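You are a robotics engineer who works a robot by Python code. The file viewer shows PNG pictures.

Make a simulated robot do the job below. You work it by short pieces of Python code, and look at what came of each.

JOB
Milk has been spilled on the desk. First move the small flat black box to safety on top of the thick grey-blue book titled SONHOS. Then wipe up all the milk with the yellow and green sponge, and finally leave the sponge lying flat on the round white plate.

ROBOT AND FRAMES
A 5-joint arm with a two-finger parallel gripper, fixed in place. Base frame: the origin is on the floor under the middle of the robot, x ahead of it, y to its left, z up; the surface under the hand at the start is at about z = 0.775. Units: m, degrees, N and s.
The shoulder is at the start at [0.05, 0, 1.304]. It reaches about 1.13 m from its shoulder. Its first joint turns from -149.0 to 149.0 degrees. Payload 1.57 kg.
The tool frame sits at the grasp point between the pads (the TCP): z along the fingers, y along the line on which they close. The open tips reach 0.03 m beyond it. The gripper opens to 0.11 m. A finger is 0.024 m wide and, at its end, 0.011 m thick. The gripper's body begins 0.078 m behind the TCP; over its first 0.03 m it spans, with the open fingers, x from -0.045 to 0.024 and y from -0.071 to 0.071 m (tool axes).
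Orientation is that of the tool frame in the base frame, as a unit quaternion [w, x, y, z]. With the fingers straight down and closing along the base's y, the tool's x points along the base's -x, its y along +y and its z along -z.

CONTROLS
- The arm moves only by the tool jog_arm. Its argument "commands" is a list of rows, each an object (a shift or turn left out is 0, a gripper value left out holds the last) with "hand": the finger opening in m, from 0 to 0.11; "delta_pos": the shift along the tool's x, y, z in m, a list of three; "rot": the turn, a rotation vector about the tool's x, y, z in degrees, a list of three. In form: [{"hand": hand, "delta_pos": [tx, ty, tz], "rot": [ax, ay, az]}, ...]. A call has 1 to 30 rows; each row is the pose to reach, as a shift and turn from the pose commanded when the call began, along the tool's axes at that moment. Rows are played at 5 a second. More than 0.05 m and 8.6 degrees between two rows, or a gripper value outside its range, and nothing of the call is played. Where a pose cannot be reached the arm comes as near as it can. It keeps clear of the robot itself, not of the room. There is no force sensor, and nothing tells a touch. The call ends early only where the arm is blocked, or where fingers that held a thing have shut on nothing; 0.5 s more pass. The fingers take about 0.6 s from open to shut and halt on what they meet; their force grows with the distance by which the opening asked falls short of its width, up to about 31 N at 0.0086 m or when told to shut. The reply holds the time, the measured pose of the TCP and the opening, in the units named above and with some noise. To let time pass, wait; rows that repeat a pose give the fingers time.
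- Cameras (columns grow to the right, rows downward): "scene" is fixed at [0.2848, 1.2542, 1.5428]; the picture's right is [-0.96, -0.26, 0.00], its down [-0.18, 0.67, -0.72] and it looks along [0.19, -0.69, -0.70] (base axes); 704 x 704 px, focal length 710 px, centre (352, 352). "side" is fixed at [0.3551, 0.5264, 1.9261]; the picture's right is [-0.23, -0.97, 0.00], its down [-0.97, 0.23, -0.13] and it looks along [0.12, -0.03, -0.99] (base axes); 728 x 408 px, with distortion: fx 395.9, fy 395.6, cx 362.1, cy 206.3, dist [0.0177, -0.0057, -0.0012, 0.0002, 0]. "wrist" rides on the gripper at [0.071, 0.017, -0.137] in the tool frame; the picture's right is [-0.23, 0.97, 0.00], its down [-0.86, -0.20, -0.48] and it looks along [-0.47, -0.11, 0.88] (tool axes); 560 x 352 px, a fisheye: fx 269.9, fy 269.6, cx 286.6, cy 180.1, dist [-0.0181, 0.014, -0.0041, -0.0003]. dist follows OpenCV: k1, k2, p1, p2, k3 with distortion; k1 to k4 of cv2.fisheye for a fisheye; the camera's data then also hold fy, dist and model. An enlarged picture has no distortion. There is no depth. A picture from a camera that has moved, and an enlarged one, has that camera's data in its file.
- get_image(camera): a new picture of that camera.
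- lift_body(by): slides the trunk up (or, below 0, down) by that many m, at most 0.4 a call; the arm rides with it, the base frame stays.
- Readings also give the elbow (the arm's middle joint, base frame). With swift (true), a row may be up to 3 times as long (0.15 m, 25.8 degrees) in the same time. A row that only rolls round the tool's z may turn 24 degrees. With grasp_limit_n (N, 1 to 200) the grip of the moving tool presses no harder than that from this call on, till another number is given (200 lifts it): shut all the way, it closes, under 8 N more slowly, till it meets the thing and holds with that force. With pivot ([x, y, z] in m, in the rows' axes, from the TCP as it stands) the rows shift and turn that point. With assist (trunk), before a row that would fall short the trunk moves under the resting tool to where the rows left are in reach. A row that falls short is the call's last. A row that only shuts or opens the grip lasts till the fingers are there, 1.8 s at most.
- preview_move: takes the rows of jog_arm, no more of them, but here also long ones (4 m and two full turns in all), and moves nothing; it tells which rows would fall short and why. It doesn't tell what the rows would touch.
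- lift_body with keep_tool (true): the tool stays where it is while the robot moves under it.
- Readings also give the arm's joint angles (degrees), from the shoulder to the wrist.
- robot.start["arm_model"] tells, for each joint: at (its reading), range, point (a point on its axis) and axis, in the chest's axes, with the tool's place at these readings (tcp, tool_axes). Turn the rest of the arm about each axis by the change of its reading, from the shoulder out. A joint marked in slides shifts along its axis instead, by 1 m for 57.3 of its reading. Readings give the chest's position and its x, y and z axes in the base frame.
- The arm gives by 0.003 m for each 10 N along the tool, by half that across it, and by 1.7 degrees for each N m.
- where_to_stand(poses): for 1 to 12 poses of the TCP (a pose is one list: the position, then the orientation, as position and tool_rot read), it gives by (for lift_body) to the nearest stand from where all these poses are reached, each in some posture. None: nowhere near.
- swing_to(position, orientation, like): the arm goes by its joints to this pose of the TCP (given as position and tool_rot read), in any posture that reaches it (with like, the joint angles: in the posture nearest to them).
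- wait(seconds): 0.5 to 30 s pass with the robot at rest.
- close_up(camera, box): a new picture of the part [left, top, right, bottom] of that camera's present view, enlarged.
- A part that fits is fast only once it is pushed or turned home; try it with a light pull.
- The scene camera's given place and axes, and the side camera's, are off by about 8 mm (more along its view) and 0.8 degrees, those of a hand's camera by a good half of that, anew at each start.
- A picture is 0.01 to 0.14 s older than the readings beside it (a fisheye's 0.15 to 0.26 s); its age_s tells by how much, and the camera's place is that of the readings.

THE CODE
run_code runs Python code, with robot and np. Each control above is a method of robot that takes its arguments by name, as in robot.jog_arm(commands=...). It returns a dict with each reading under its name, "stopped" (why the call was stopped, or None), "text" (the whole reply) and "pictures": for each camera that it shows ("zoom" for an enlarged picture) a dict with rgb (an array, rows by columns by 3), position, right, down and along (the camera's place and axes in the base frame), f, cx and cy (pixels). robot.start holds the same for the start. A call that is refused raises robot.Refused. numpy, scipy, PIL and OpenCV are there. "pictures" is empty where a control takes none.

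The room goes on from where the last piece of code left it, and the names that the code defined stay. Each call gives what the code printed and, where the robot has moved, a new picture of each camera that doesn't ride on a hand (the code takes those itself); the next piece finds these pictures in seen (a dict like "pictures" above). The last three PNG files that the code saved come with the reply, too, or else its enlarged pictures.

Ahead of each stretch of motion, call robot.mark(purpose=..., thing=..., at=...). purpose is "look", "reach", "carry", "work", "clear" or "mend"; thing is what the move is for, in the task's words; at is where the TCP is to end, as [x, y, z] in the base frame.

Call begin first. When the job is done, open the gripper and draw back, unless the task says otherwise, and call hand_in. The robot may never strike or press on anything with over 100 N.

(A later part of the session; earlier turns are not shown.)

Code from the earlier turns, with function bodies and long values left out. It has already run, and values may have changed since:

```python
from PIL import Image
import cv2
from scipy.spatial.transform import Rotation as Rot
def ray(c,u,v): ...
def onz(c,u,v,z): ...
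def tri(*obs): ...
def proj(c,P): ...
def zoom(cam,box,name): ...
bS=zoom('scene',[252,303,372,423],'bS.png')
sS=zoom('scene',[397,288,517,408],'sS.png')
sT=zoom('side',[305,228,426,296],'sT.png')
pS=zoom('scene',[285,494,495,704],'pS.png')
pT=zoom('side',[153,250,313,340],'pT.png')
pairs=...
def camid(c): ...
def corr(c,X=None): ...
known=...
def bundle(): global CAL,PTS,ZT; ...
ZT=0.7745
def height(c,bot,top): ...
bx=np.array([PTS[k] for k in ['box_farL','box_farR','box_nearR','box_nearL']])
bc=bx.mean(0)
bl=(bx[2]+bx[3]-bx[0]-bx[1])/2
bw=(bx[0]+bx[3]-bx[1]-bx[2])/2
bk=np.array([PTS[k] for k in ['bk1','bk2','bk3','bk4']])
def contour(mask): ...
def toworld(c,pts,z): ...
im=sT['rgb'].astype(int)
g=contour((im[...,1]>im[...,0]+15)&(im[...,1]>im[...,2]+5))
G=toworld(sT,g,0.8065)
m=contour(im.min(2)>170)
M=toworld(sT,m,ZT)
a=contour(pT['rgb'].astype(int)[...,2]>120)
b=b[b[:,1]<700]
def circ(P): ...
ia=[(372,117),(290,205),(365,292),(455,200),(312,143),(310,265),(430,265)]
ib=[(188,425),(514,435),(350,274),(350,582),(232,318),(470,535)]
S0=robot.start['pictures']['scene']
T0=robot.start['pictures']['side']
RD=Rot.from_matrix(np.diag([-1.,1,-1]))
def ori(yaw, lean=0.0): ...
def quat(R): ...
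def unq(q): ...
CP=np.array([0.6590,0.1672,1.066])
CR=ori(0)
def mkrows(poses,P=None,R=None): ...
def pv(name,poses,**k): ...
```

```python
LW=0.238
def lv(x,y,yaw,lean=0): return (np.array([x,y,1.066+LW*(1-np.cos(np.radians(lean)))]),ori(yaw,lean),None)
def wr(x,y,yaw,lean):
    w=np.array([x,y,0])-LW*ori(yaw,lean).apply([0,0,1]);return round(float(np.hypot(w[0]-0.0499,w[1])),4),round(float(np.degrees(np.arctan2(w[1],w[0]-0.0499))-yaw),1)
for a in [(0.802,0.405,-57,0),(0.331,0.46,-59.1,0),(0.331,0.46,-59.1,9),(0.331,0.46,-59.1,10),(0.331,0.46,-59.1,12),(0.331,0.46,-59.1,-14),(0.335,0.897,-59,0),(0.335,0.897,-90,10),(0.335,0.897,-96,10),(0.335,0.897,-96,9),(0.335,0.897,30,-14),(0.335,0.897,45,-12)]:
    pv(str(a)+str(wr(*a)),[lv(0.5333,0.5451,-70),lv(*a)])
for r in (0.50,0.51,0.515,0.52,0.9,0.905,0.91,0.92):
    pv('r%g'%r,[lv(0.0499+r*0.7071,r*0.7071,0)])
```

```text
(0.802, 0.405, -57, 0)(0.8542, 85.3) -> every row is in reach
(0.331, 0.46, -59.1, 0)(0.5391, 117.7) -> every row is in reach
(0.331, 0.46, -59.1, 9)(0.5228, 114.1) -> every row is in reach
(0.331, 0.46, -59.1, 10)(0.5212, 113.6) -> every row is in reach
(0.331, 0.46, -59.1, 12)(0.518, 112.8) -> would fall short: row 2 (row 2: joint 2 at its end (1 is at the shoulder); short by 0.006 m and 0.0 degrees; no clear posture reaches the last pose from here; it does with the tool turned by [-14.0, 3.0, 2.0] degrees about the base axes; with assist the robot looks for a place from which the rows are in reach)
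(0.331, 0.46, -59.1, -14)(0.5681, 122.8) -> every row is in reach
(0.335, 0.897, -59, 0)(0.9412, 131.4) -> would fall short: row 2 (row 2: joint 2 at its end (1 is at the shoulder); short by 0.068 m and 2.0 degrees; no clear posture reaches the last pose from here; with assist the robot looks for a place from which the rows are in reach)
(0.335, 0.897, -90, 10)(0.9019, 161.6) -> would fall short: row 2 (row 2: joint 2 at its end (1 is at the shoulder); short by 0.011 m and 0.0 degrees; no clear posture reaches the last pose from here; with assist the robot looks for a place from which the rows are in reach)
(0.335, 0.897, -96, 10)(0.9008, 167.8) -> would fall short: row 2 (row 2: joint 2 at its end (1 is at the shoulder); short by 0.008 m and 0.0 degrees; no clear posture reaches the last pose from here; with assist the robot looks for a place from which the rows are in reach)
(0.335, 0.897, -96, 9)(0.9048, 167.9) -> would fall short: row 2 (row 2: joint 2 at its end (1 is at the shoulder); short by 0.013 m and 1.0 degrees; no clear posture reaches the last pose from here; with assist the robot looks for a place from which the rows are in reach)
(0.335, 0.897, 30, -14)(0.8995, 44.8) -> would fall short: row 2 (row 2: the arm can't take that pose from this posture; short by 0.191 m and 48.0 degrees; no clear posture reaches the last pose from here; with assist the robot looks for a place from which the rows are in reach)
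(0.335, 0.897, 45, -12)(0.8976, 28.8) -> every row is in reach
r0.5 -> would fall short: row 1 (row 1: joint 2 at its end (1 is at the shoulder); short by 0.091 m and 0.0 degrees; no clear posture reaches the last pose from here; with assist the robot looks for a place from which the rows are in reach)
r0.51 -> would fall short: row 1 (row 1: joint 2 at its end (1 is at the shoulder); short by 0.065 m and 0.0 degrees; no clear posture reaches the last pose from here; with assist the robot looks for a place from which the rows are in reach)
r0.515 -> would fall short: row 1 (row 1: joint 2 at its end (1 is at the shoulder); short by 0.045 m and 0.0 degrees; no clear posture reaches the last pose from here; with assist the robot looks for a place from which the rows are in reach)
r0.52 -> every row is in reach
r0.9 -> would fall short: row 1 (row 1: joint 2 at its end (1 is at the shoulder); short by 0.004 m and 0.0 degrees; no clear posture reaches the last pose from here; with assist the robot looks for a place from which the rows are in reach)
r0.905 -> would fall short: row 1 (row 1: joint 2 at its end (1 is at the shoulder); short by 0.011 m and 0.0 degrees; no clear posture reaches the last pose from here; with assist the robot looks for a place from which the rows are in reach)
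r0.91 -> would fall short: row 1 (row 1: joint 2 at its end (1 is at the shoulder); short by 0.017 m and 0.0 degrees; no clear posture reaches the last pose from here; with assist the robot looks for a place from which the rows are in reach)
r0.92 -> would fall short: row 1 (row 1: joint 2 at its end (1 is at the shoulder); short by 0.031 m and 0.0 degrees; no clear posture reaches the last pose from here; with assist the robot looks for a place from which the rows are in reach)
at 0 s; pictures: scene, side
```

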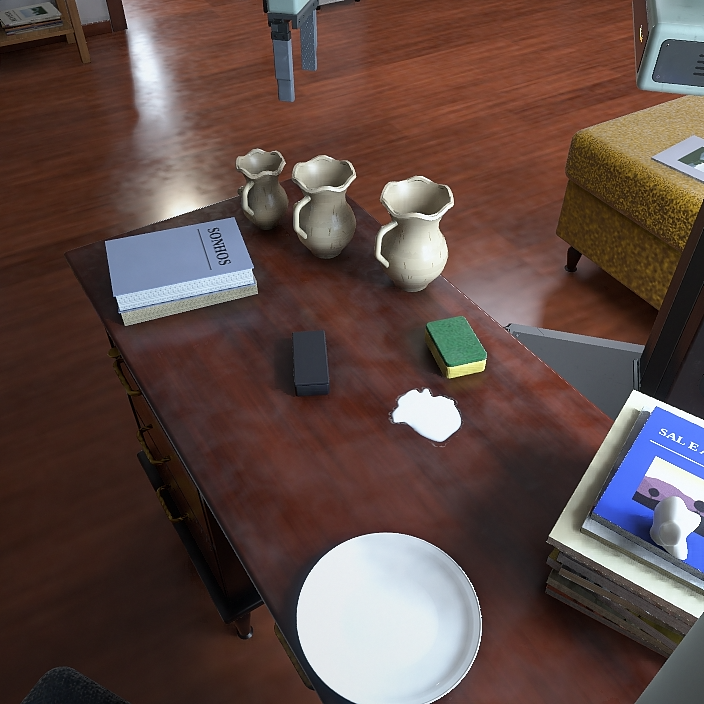

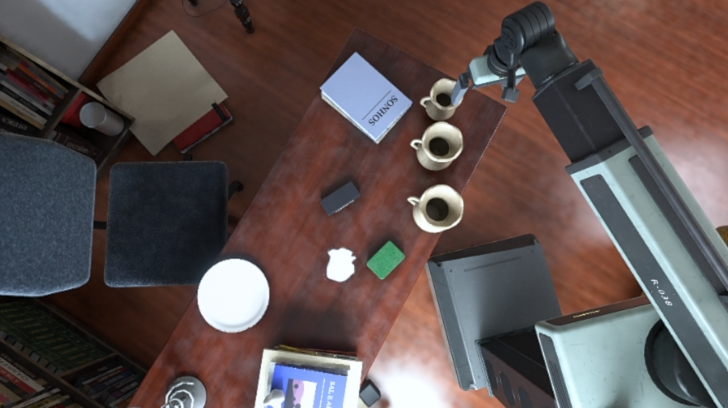

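```python
def show(r):
    print({k:r.get(k) for k in ('stopped','time_s','position','tool_rot','width','joint angles','chest position')})
    if r.get('stopped'): print(r['text'])
ST=dict(x=0.6590,y=0.1672,yaw=0.,lean=0.,hand=0.11,zw=1.304)
def pose(s): return np.array([s['x'],s['y'],s['zw']-LW*np.cos(np.radians(s['lean']))]),ori(s['yaw'],s['lean'])
def line(n,s0=None,**to):
    s0=dict(ST if s0 is None else s0);out=[]
    for i in range(1,n+1):
        u=(1-np.cos(np.pi*i/n))/2
        out.append({k:(v+(to[k]-v)*u if k in to else v) for k,v in s0.items()})
        if 'hand' in to: out[-1]['hand']=to['hand']
    return out
def rows_of(states):
    P,R=pose(ST)
    return mkrows([(*pose(s),s['hand']) for s in states],P,R)
def play(states,**k):
    rows=rows_of(states)
    t=robot.preview_move(commands=rows)['text']
    assert 'every row is in reach' in t,t
    r=robot.jog_arm(commands=rows,**k);ST.update(states[-1]);show(r);print('  aim',pose(ST)[0]);return r
def toz(z):
    by=float(z-pose(ST)[0][2]);r=robot.lift_body(by=by);ST['zw']+=by;show(r);print('  aim',pose(ST)[0]);return r
def wpic(name):
    r=robot.get_image(camera='wrist');c=r['pictures']['wrist'];Image.fromarray(c['rgb']).save(name);return c
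robot.mark(purpose='reach',thing='small flat black box',at=[0.5333,0.5451,0.811])
r=play(line(14,x=0.5333,y=0.5451,yaw=-70.5,hand=0.08))
r=toz(0.875)
print(r['text'])
W1=wpic('w1.png')
```

```text
{'stopped': None, 'time_s': 3.2, 'position': [0.5338, 0.5468, 1.067], 'tool_rot': [0.0, 0.577, 0.817, -0.002], 'width': 0.0801, 'joint angles': [-48.5, 0.0, 0.0, 12.1, -0.1, -90.2, 118.9], 'chest position': [0.0005, 0.0003, 1.304]}
  aim [0.5333 0.5451 1.066 ]
{'stopped': None, 'time_s': 5.7, 'position': [0.5342, 0.5468, 0.8741], 'tool_rot': [0.001, 0.576, 0.818, -0.002], 'width': 0.0801, 'joint angles': [-48.5, 0.0, 0.0, 12.1, 0.0, -90.1, 118.8], 'chest position': [0.0005, -0.0002, 1.1117]}
  aim [0.5333 0.5451 0.875 ]
time_s: 5.7
position: [0.5342, 0.5468, 0.8741]
tool_rot: [0.001, 0.576, 0.818, -0.002]
width: 0.0801
joint angles: [-48.5, 0.0, 0.0, 12.1, 0.0, -90.1, 118.8]
elbow: [0.4682, 0.4724, 1.111]
trunk travel left (down, up): [-0.608, 0.362]
chest position: [0.0005, -0.0002, 1.1117]
chest axes: [[1.0, 0.0, -0.0001], [0.0, 1.0, -0.0001], [0.0001, 0.0001, 1.0]]
at 6 s; pictures: scene, side, w1.png
```

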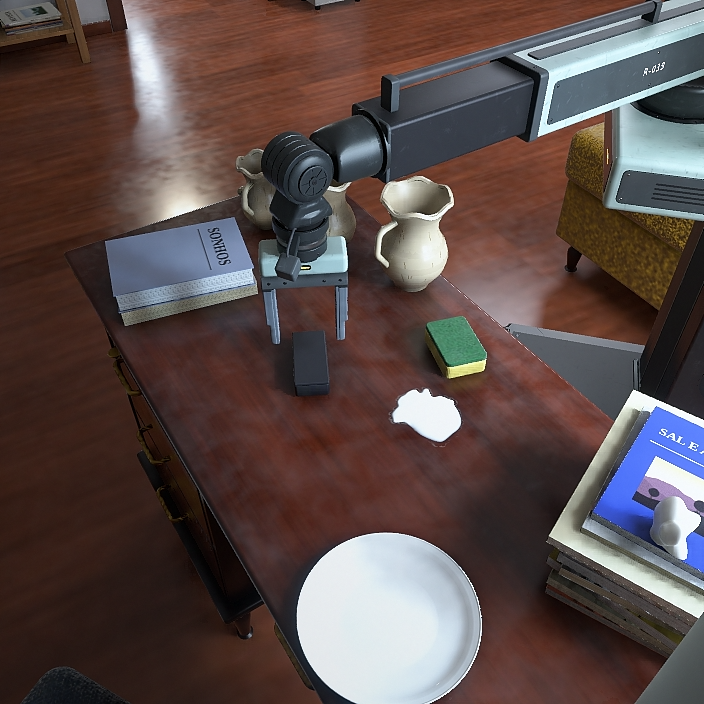

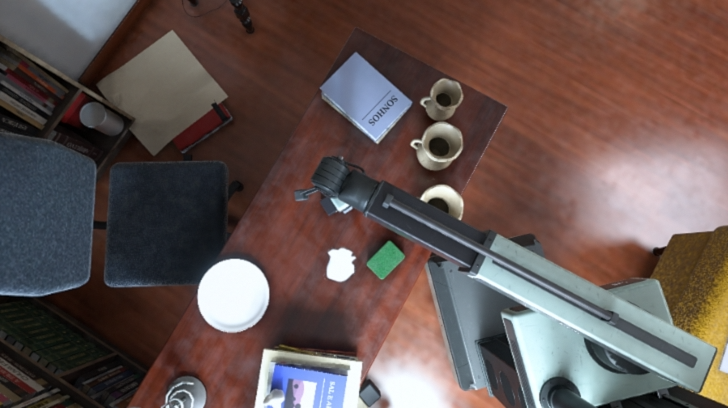

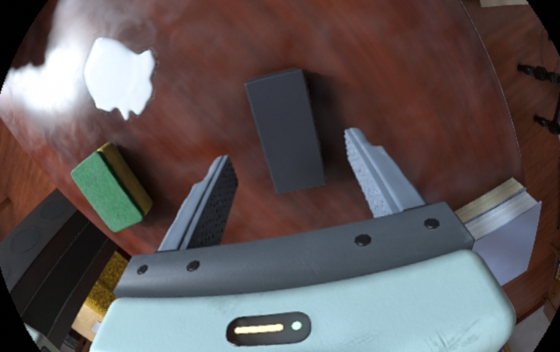

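```python
bW=zoom('wrist',[200,45,380,205],'bW.png')
gS=zoom('scene',[245,280,365,400],'gS.png')
sW=zoom('wrist',[50,25,200,245],'sW.png')
print(proj(corr(bW),bx).round(1))
print(proj(corr(sW),[PTS[k] for k in ['sp_farL','sp_farR','sp_nearR','sp_nearL','milk_tip','milk_c','milk_d']]).round(1))
P1=np.array([0.5340,0.5464,0.8743]);R1=ori(-70.4)
tips=[P1+R1.apply([0.012,s*0.04,0.03]) for s in (1,-1)]
print(proj(corr(gS),tips).round(1),proj(corr(bW),tips).round(1))
# arm underside: camera-side lower edge of the sliding tube
S1=corr(seen['scene']);T1=corr(seen['side'])
az=np.radians(48.5);n=np.array([-np.sin(az),np.cos(az),0])
for u,v in [(389,180),(527,134),(538,139),(389,126)]:
    o,d=ray(S1,u,v)
    print([ (o+d*((hw-(o-[0.05,0,0])@n)/(d@n))).round(3) for hw in (0.035,0.045)])
```

```text
[[380.5 476.6]
 [242.7 503.3]
 [145.1 178.2]
 [318.2 134.9]]
[[402.5 489.3]
 [331.9 518. ]
 [210.4 407.2]
 [287.1 365.6]
 [362.  304. ]
 [275.  268.6]
 [395.2 161.3]]
[[204.5 366.6]
 [536.3 347. ]] [[431.4 318.6]
 [114.6 387.1]]
[array([0.437, 0.49 , 1.076]), array([0.434, 0.502, 1.084])]
[array([0.282, 0.316, 1.07 ]), array([0.282, 0.331, 1.078])]
[array([0.266, 0.297, 1.056]), array([0.267, 0.313, 1.064])]
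[array([0.439, 0.492, 1.148]), array([0.436, 0.504, 1.154])]
at 6 s; pictures: bW.png, gS.png, sW.png
```

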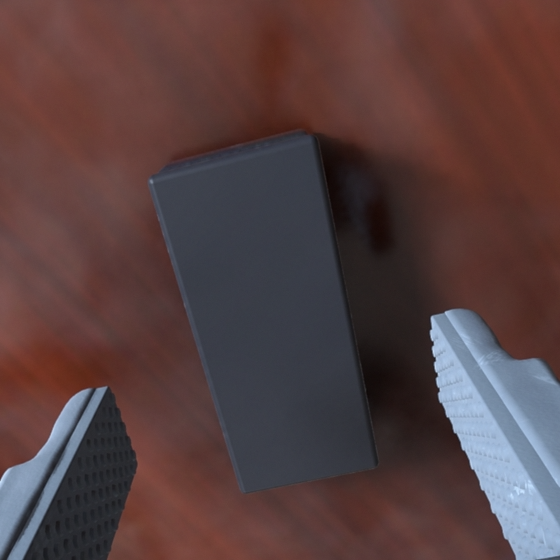

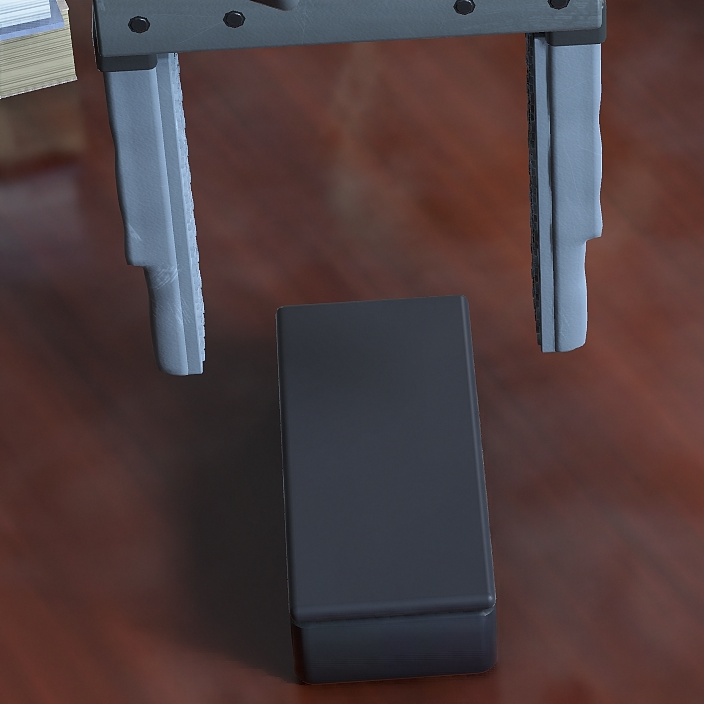

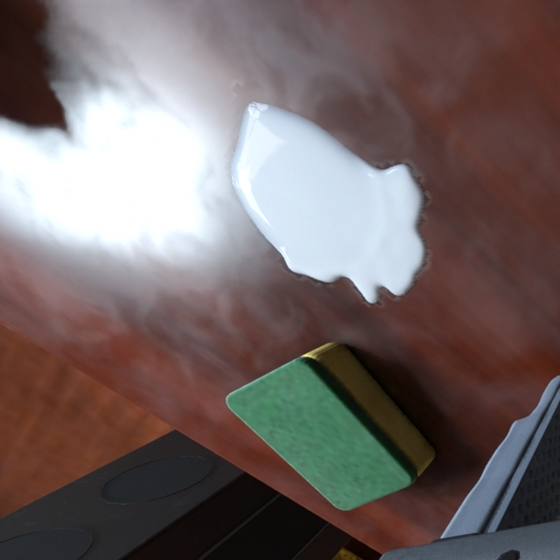

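```python
for k,uv in zip(['box_farL','box_farR','box_nearR','box_nearL'],[(378,467),(241,493),(150,180),(316,135)]): pairs[k]=pairs[k]+((bW,*uv),)
for k,uv in zip(['sp_farL','sp_farR','sp_nearR','sp_nearL','milk_tip','milk_c','milk_d'],[(410,481),(341,510),(227,400),(300,358),(372,303),(288,267),(405,165)]): pairs[k]=pairs[k]+((sW,*uv),)
known+=[(gS,205,373,tips[0]),(gS,540,351,tips[1]),(bW,429,317,tips[0]),(bW,110,386,tips[1])]
CAL0=CAL.copy()
bundle()
bx=np.array([PTS[k] for k in ['box_farL','box_farR','box_nearR','box_nearL']]);print(bx.mean(0))
```

```text
cost 31.832083672558888 225 zt 0.7725051758341135 0.0012451390500819535
[[ 0.004   0.0018  0.0106 -0.0005  0.0034  0.0096]
 [ 0.0022 -0.0017 -0.0013 -0.0009  0.0018  0.004 ]
 [-0.0015 -0.0003 -0.0089 -0.0048 -0.0078 -0.0048]]
box_farL [0.5751 0.5017 0.7987] [0.001  0.0013 0.0023]
box_farR [0.5294 0.4868 0.8007] [0.0009 0.0014 0.0022]
box_nearL [0.5382 0.6048 0.8012] [0.0009 0.0011 0.0023]
box_nearR [0.4929 0.5881 0.8005] [0.0009 0.0011 0.0022]
bk1 [0.9366 0.4019 0.836 ] [0.0011 0.001  0.0013]
bk2 [0.7525 0.28   0.8353] [0.0008 0.001  0.0012]
bk3 [0.668  0.4082 0.8358] [0.0006 0.0008 0.0011]
bk4 [0.8535 0.5283 0.8359] [0.0009 0.0009 0.0012]
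line1 [0.7999 0.33   0.8359] [0.0009 0.001  0.0012]
line2 [0.7338 0.4309 0.8359] [0.0007 0.0008 0.0011]
bklow [0.6718 0.3981 0.7729] [0.0007 0.0009 0.0012]
milk_tip [0.3594 0.5411 0.7733] [0.0011 0.0012 0.0014]
milk_c [0.3167 0.5559 0.7733] [0.0012 0.0012 0.0014]
milk_d [0.3913 0.6145 0.7733] [0.001  0.0011 0.0014]
sp_farL [0.3801 0.4369 0.8049] [0.001  0.0014 0.0018]
sp_farR [0.3291 0.4058 0.8036] [0.0011 0.0015 0.0018]
sp_nearR [0.2834 0.4826 0.8031] [0.0012 0.0014 0.0018]
sp_nearL [0.3348 0.5147 0.8046] [0.0011 0.0013 0.0018]
deskcorner [ 0.6907 -0.012   0.7725] [0.0014 0.0016 0.0016]
[0.5339 0.5453 0.8003]
at 6 s; pictures: none, as the robot has not moved
```

```python
ZT=0.7735
r=toz(0.8115)
r=play([dict(ST,hand=0.0)],grasp_limit_n=22)
g2=zoom('scene',[245,280,365,400],'g2.png')
b2=zoom('wrist',[170,20,410,240],'b2.png')
```

```text
{'stopped': None, 'time_s': 7.0, 'position': [0.5334, 0.5449, 0.8125], 'tool_rot': [0.001, 0.576, 0.818, -0.002], 'width': 0.0801, 'joint angles': [-48.5, 0.0, 0.0, 12.1, 0.0, -90.1, 118.8], 'chest position': [0.0002, 0.0014, 1.0494]}
  aim [0.5333 0.5451 0.8115]
{'stopped': None, 'time_s': 8.7, 'position': [0.5329, 0.5449, 0.8126], 'tool_rot': [0.001, 0.576, 0.818, -0.002], 'width': 0.0493, 'joint angles': [-48.5, 0.0, 0.0, 12.0, 0.0, -90.2, 118.8], 'chest position': [0.0002, 0.0014, 1.0495]}
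  aim [0.5333 0.5451 0.8115]
at 9 s; pictures: scene, side, g2.png, b2.png
```

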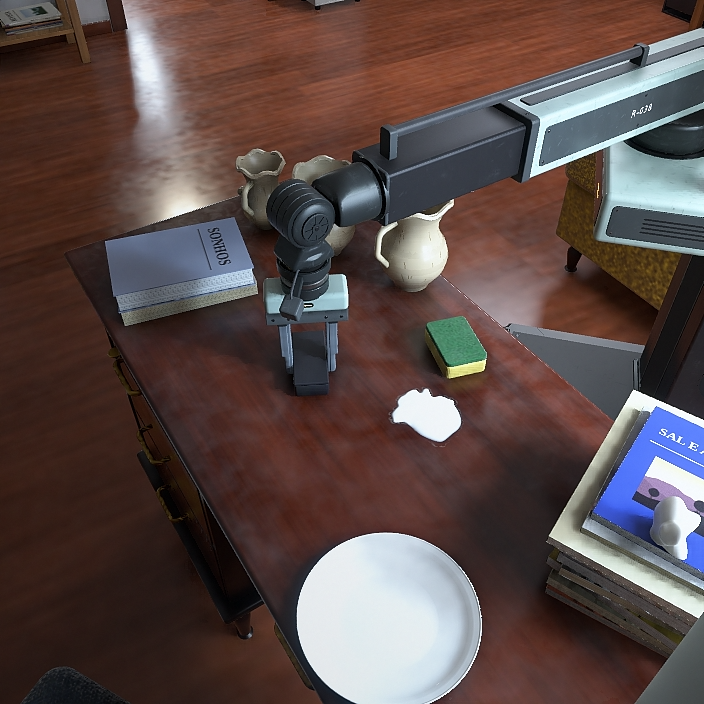

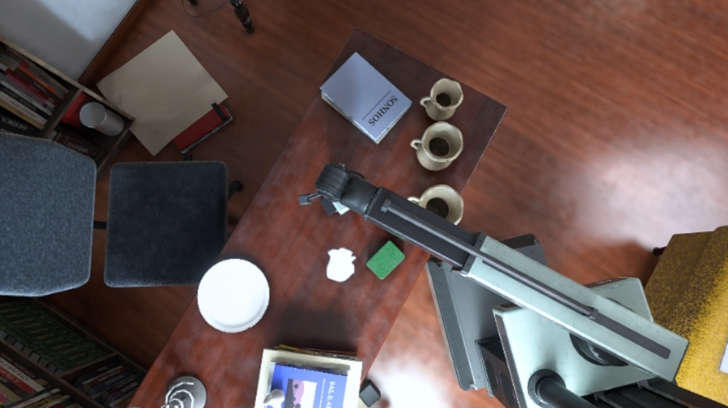

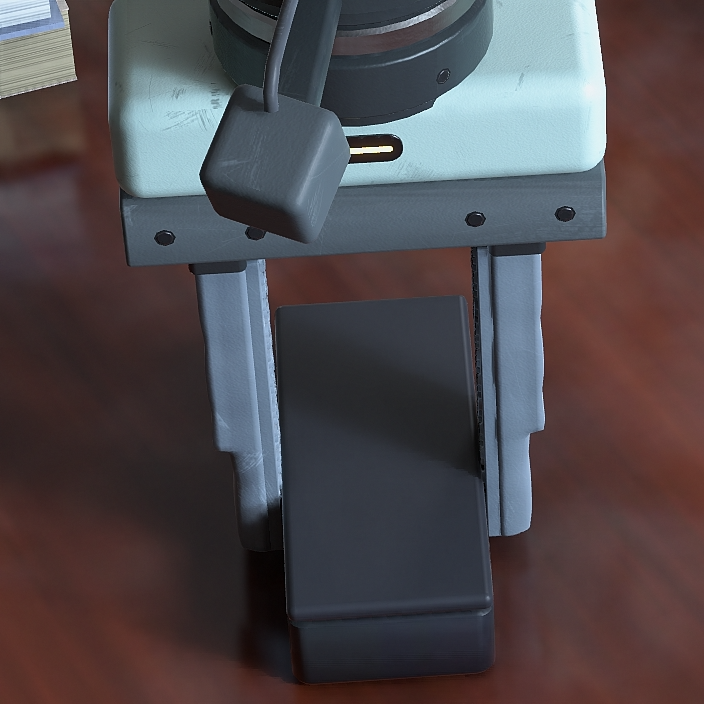

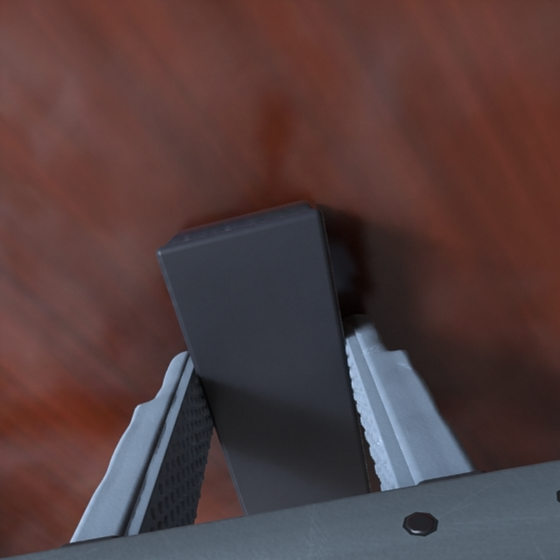

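```python
robot.mark(purpose='carry',thing='small flat black box',at=[0.8025,0.4045,0.874])
r=toz(0.903)
r=play(line(11,x=0.8025,y=0.4045,yaw=-56.6))
k2=zoom('scene',[90,160,280,350],'k2.png')
b3=zoom('wrist',[170,20,410,240],'b3.png')
```

```text
{'stopped': None, 'time_s': 10.3, 'position': [0.5341, 0.5475, 0.9029], 'tool_rot': [0.001, 0.576, 0.818, -0.002], 'width': 0.0494, 'joint angles': [-48.5, 0.0, 0.0, 12.1, 0.0, -90.1, 118.8], 'chest position': [0.0003, 0.0006, 1.1416]}
  aim [0.5333 0.5451 0.903 ]
{'stopped': 'stopped in row 5: the held thing left the tool; the commanded pose is now the measured one', 'time_s': 11.6, 'position': [0.6319, 0.4953, 0.9034], 'tool_rot': [-0.003, 0.539, 0.842, -0.001], 'width': 0.0426, 'joint angles': [-40.3, 0.0, 0.0, 14.0, 0.3, -90.2, 105.6], 'chest position': [0.0003, 0.0005, 1.1417]}
time_s: 11.6
position: [0.6319, 0.4953, 0.9034]
tool_rot: [-0.003, 0.539, 0.842, -0.001]
width: 0.0426
joint angles: [-40.3, 0.0, 0.0, 14.0, 0.3, -90.2, 105.6]
elbow: [0.5544, 0.4288, 1.1448]
joints allow a turn about the tool's z of: [60.0, -270.0]
trunk travel left (down, up): [-0.637, 0.333]
chest position: [0.0003, 0.0005, 1.1417]
chest axes: [[1.0, 0.0, -0.0002], [0.0, 1.0, 0.0], [0.0002, 0.0, 1.0]]
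stopped in row 5: the held thing left the tool; the commanded pose is now the measured one
  aim [0.8025 0.4045 0.903 ]
at 12 s; pictures: scene, side, k2.png, b3.png
```

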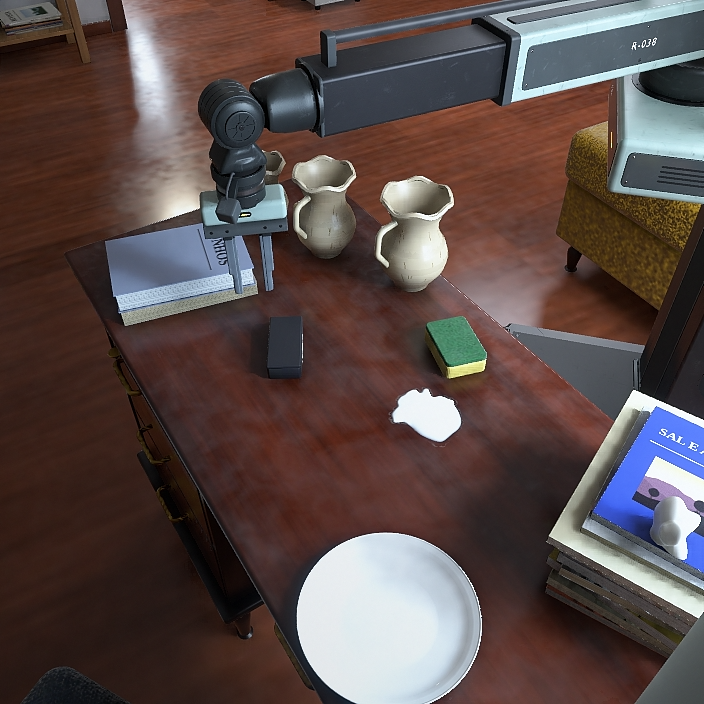

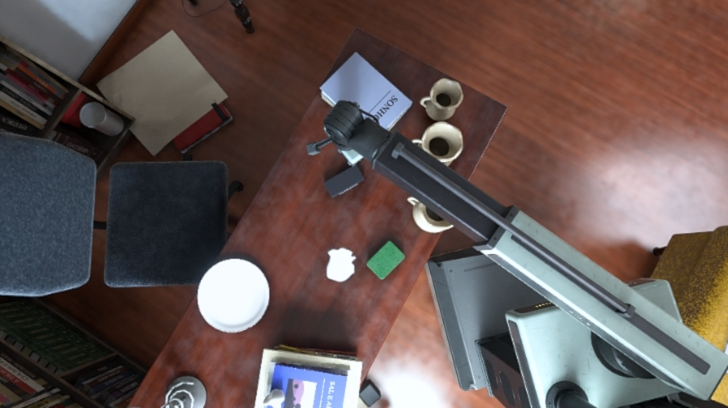

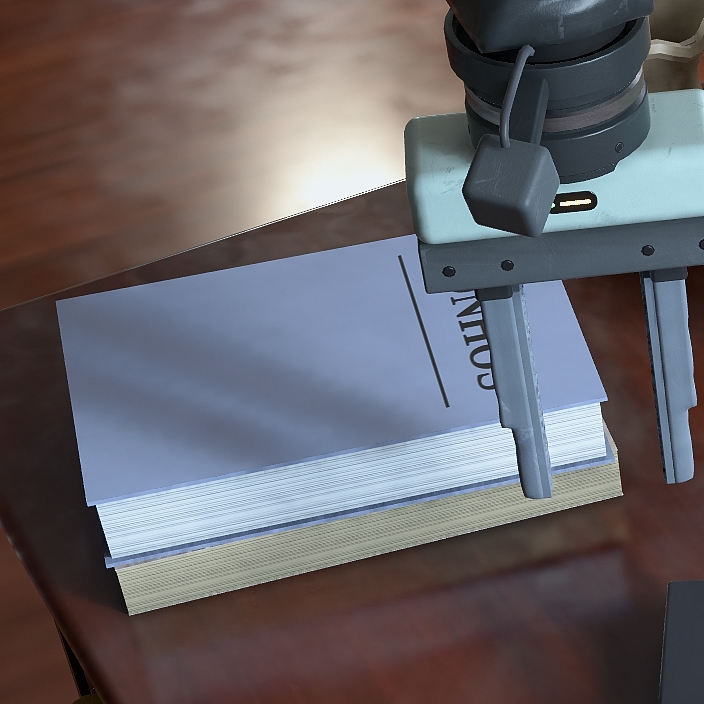

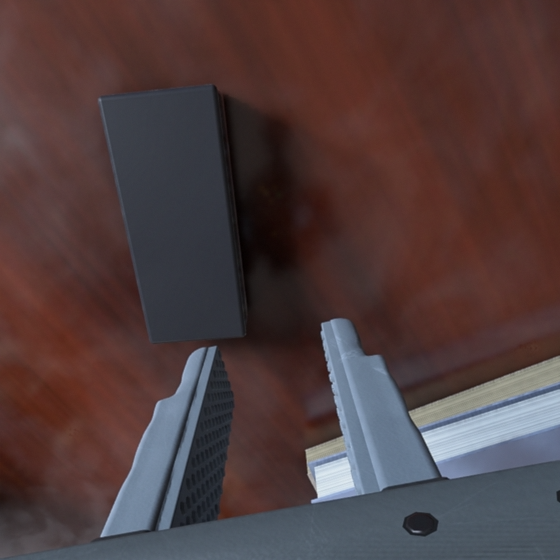

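```python
n1=zoom('scene',[226,287,346,407],'n1.png')
n2=zoom('side',[284,146,405,214],'n2.png')
rr=robot.get_image(camera='wrist');print(rr['text'])
obs=[((b3,99,97)),((b3,215,85)),((b3,243,337)),((b3,150,343))]
Q=np.array([onz(corr(c),u,v,0.8003) for c,u,v in obs]);print(Q,Q.mean(0))
l=(Q[0]+Q[1]-Q[2]-Q[3])/2;w=(Q[1]+Q[2]-Q[0]-Q[3])/2
print(np.linalg.norm(l),np.linalg.norm(w),np.degrees(np.arctan2(l[1],l[0])),np.degrees(np.arctan2(w[1],w[0])))
print(proj(corr(n1),Q).round(0),proj(corr(n2),Q).round(0))
print((unq(r['tool_rot'])*RD.inv()).as_euler('zyx',degrees=True))
```

```text
taken
[[0.5411 0.5679 0.8003]
 [0.5882 0.5819 0.8003]
 [0.6189 0.4754 0.8003]
 [0.5719 0.4621 0.8003]] [0.58   0.5218 0.8003]
0.11051091995618935 0.04898100193435903 106.16588410625741 16.16563585547438
[[438. 464.]
 [240. 469.]
 [265. 172.]
 [449. 169.]] [[287. 309.]
 [237. 222.]
 [437. 110.]
 [486. 197.]]
[-65.2503   0.3514   0.0889]
at 13 s; pictures: n1.png, n2.png
```

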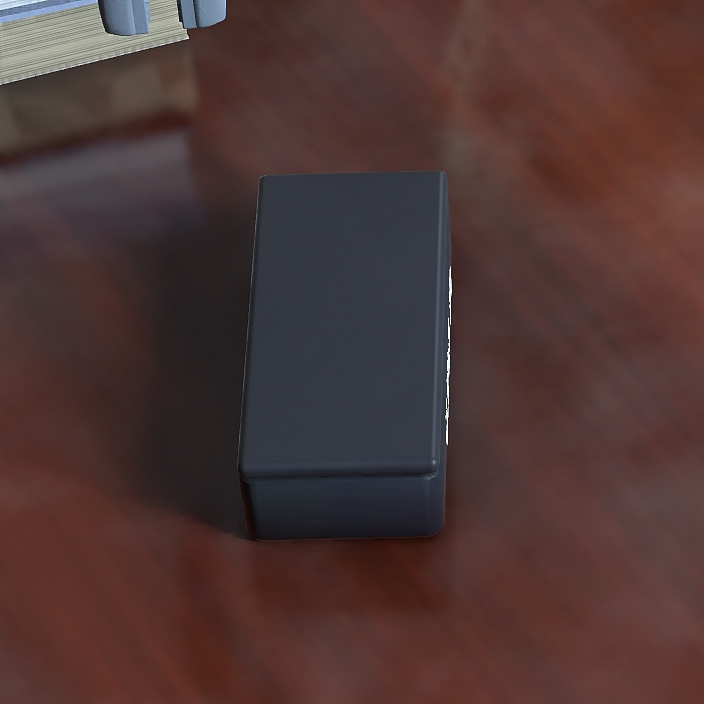

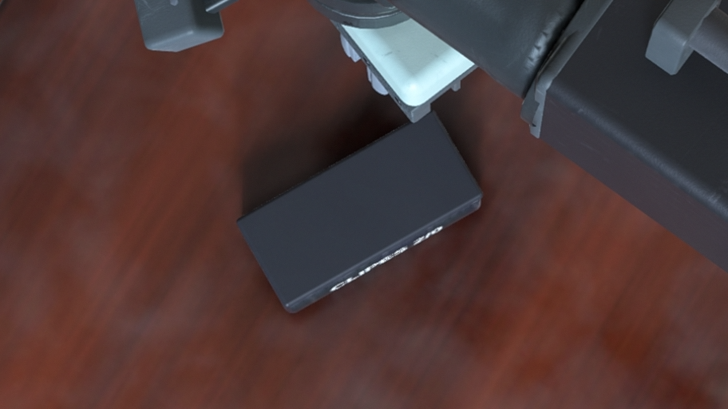

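```python
Pm=np.array(r['position']);Rm=unq(r['tool_rot'])
ST.update(x=Pm[0],y=Pm[1],yaw=-65.3,lean=0.,zw=0.9034+LW)
OVR=[(Pm,Rm)]
def rows_of(states):
    P,R=OVR[0] if OVR else pose(ST)
    return mkrows([(*pose(s),s['hand']) for s in states],P,R)
def play(states,**k):
    global LAST
    rows=rows_of(states)
    t=robot.preview_move(commands=rows)['text']
    assert 'every row is in reach' in t,t
    r=LAST=robot.jog_arm(commands=rows,**k);OVR.clear();show(r)
    if r['stopped']: raise RuntimeError(r['stopped'])
    ST.update(states[-1]);print('  aim',pose(ST)[0],'eul',(unq(r['tool_rot'])*pose(ST)[1].inv()).as_rotvec(degrees=True).round(2));return r
robot.mark(purpose='mend',thing='small flat black box',at=[0.5805,0.5222,0.808])
r=play(line(5,x=0.5805,y=0.5222,yaw=-73.8,hand=0.08),grasp_limit_n=200)
r=toz(0.808)
r=play([dict(ST,hand=0.0)])
g2=zoom('scene',[226,280,346,400],'g2.png')
b2=zoom('wrist',[170,20,410,240],'b2.png')
```

```text
{'stopped': None, 'time_s': 14.1, 'position': [0.5804, 0.5225, 0.9031], 'tool_rot': [0.002, 0.599, 0.801, 0.001], 'width': 0.0794, 'joint angles': [-44.6, 0.0, 0.0, 12.8, -0.2, -89.9, 118.3], 'chest position': [0.0003, 0.0006, 1.1417]}
  aim [0.5805 0.5222 0.9034] eul [-0.05 -0.25  0.22]
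{'stopped': None, 'time_s': 15.8, 'position': [0.5817, 0.5221, 0.8074], 'tool_rot': [0.001, 0.599, 0.801, 0.001], 'width': 0.0794, 'joint angles': [-44.6, 0.0, 0.0, 12.8, -0.1, -89.9, 118.3], 'chest position': [-0.0, 0.0002, 1.0467]}
  aim [0.5805 0.5222 0.808 ]
{'stopped': None, 'time_s': 17.0, 'position': [0.5818, 0.5222, 0.8074], 'tool_rot': [0.002, 0.599, 0.801, 0.0], 'width': 0.0493, 'joint angles': [-44.6, 0.0, 0.0, 12.9, -0.1, -89.9, 118.3], 'chest position': [-0.0, 0.0002, 1.0467]}
  aim [0.5805 0.5222 0.808 ] eul [-0.14 -0.18  0.22]
at 17 s; pictures: scene, side, g2.png, b2.png
```

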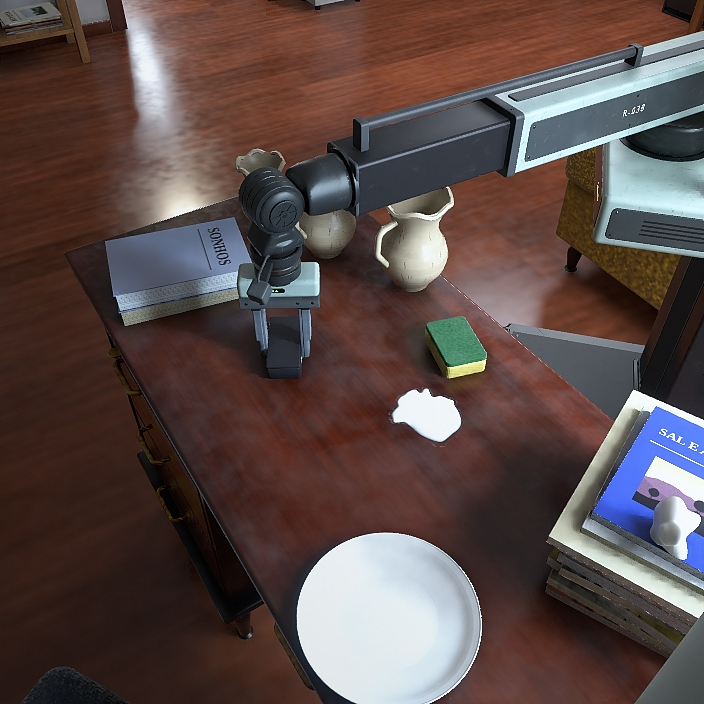

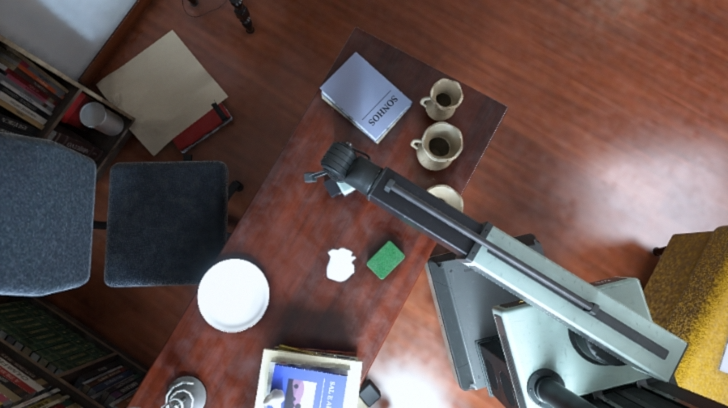

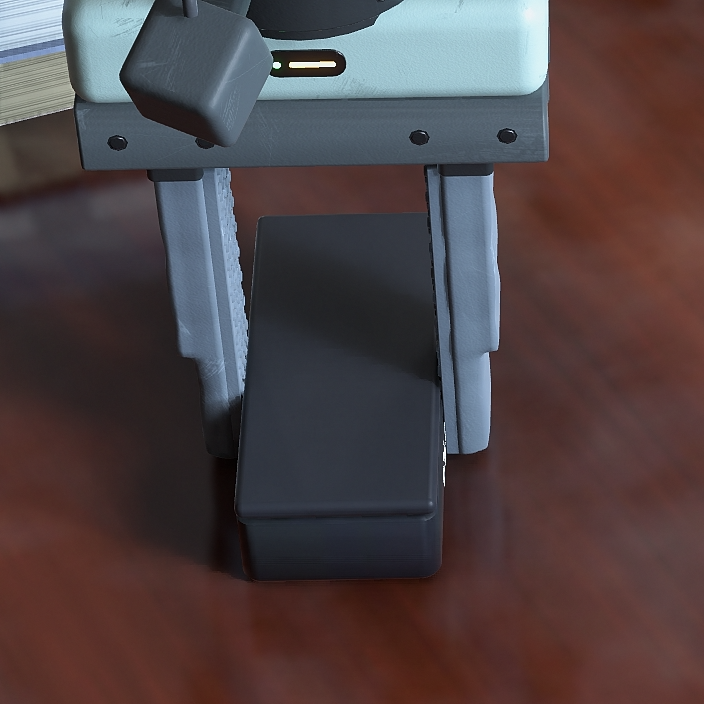

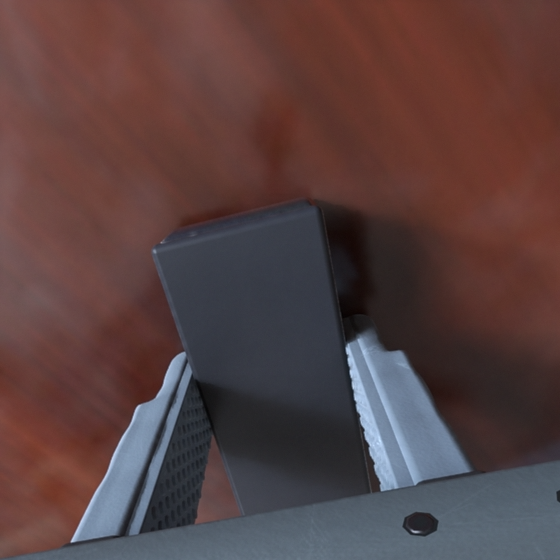

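```python
robot.mark(purpose='carry',thing='small flat black box',at=[0.8025,0.4045,0.870])
r=toz(0.890)
g3=zoom('scene',[216,240,336,360],'g3.png')
b4=zoom('wrist',[170,20,410,240],'b4.png')
```

```text
{'stopped': None, 'time_s': 18.5, 'position': [0.58, 0.5219, 0.8899], 'tool_rot': [0.002, 0.599, 0.801, 0.0], 'width': 0.0493, 'joint angles': [-44.6, 0.0, 0.0, 12.8, -0.1, -89.9, 118.2], 'chest position': [-0.0001, 0.0004, 1.1281]}
  aim [0.5805 0.5222 0.89  ]
at 19 s; pictures: scene, side, g3.png, b4.png
```

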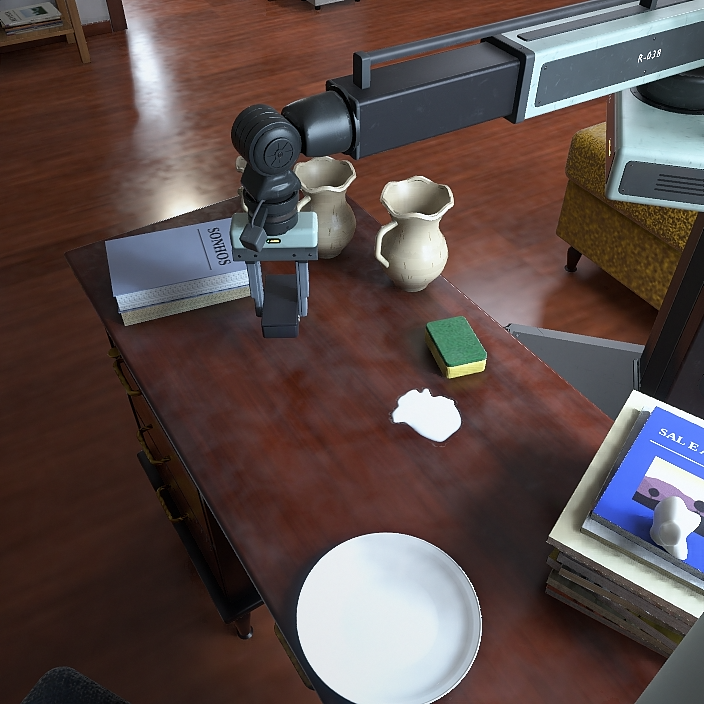

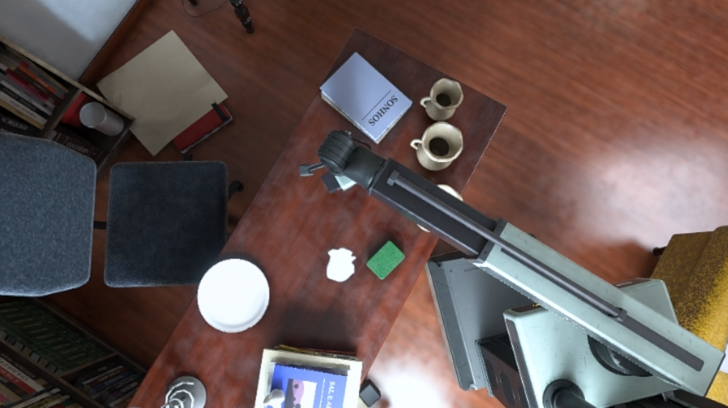

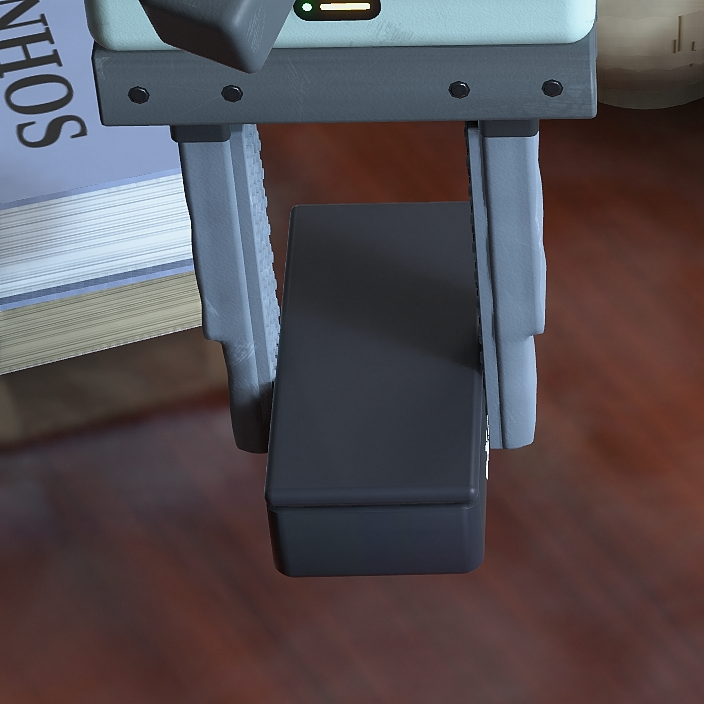

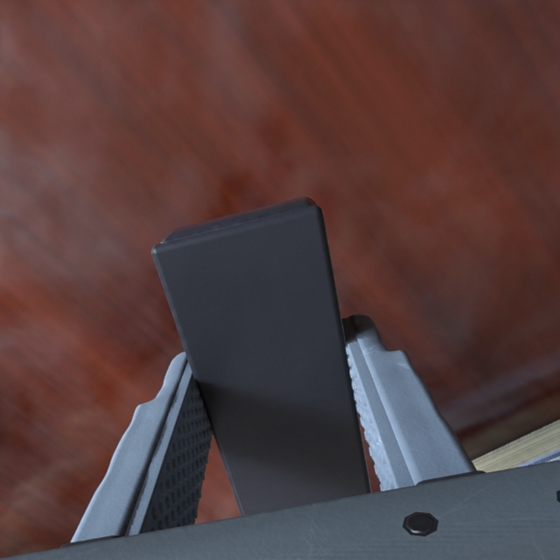

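```python
r=play(line(14,x=0.8025,y=0.4045,yaw=-56.6))
k2=zoom('scene',[90,160,280,350],'k2.png')
b5=zoom('wrist',[120,0,460,260],'b5.png')
bk=np.array([PTS[k] for k in ['bk1','bk2','bk3','bk4','line1','line2']]);print(proj(corr(b5),bk).round(0))
```

```text
{'stopped': None, 'time_s': 22.0, 'position': [0.8025, 0.405, 0.8906], 'tool_rot': [0.001, 0.475, 0.88, -0.002], 'width': 0.0493, 'joint angles': [-28.3, 0.0, 0.0, 19.2, -0.2, -90.1, 85.0], 'chest position': [-0.0001, 0.0004, 1.1281]}
  aim [0.8025 0.4045 0.89  ] eul [-0.26  0.01 -0.12]
[[441. 396.]
 [170. 444.]
 [ 74. 258.]
 [450. 162.]
 [241. 416.]
 [187. 261.]]
at 22 s; pictures: scene, side, k2.png, b5.png
```

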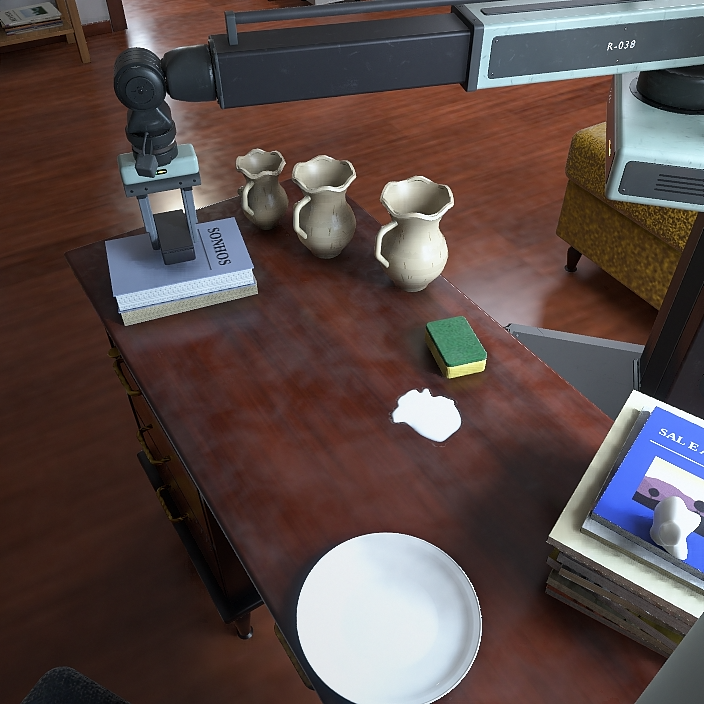

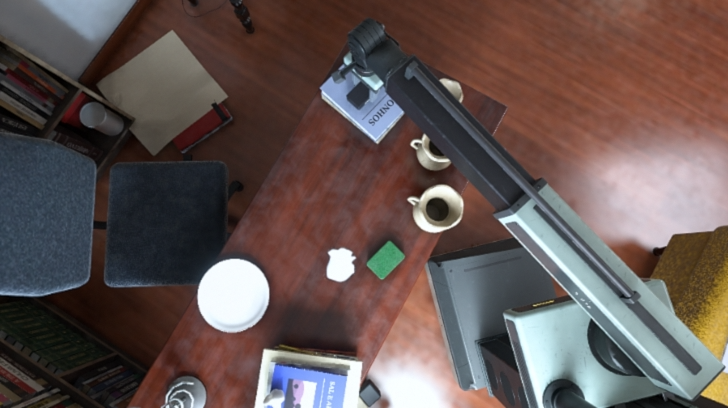

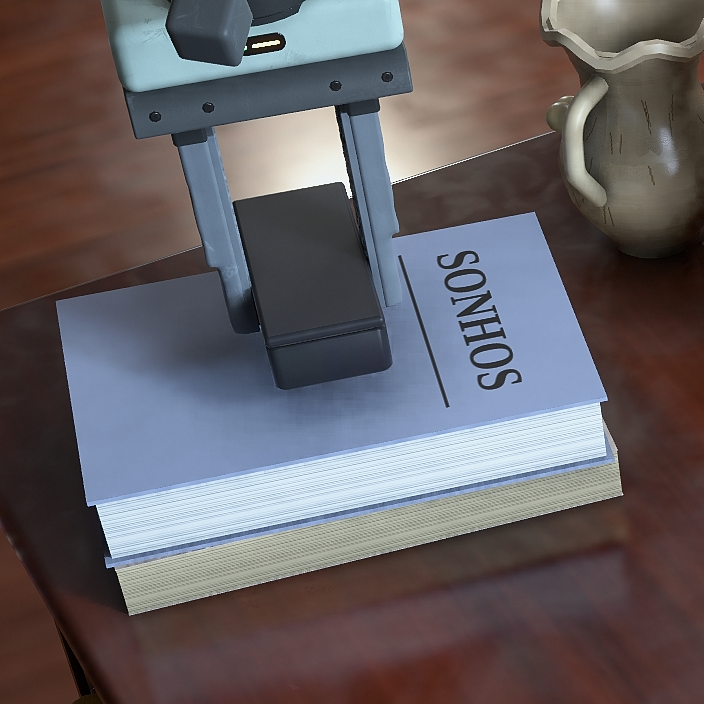

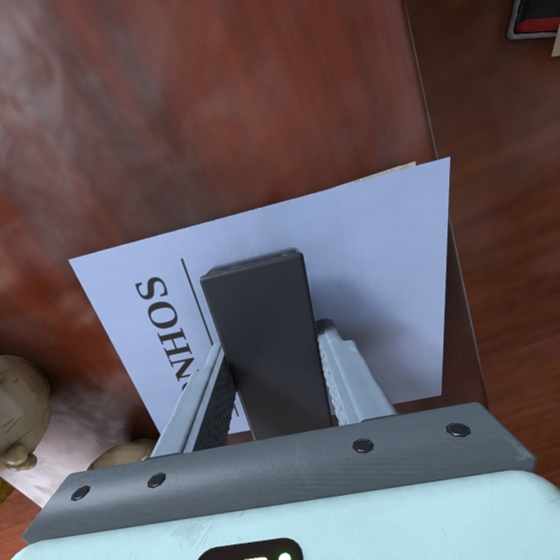

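```python
r=toz(0.870)
k3=zoom('scene',[120,180,240,300],'k3.png')
b6=zoom('wrist',[120,0,460,260],'b6.png')
print(proj(corr(b6),bk).round(0))
```

```text
{'stopped': None, 'time_s': 22.8, 'position': [0.802, 0.4042, 0.8696], 'tool_rot': [0.0, 0.475, 0.88, -0.001], 'width': 0.0493, 'joint angles': [-28.3, 0.0, 0.0, 19.1, -0.1, -90.0, 85.0], 'chest position': [-0.0005, -0.0006, 1.1088]}
  aim [0.8025 0.4045 0.87  ]
[[454. 411.]
 [161. 461.]
 [ 51. 263.]
 [470. 155.]
 [237. 432.]
 [177. 265.]]
at 23 s; pictures: scene, side, k3.png, b6.png
```

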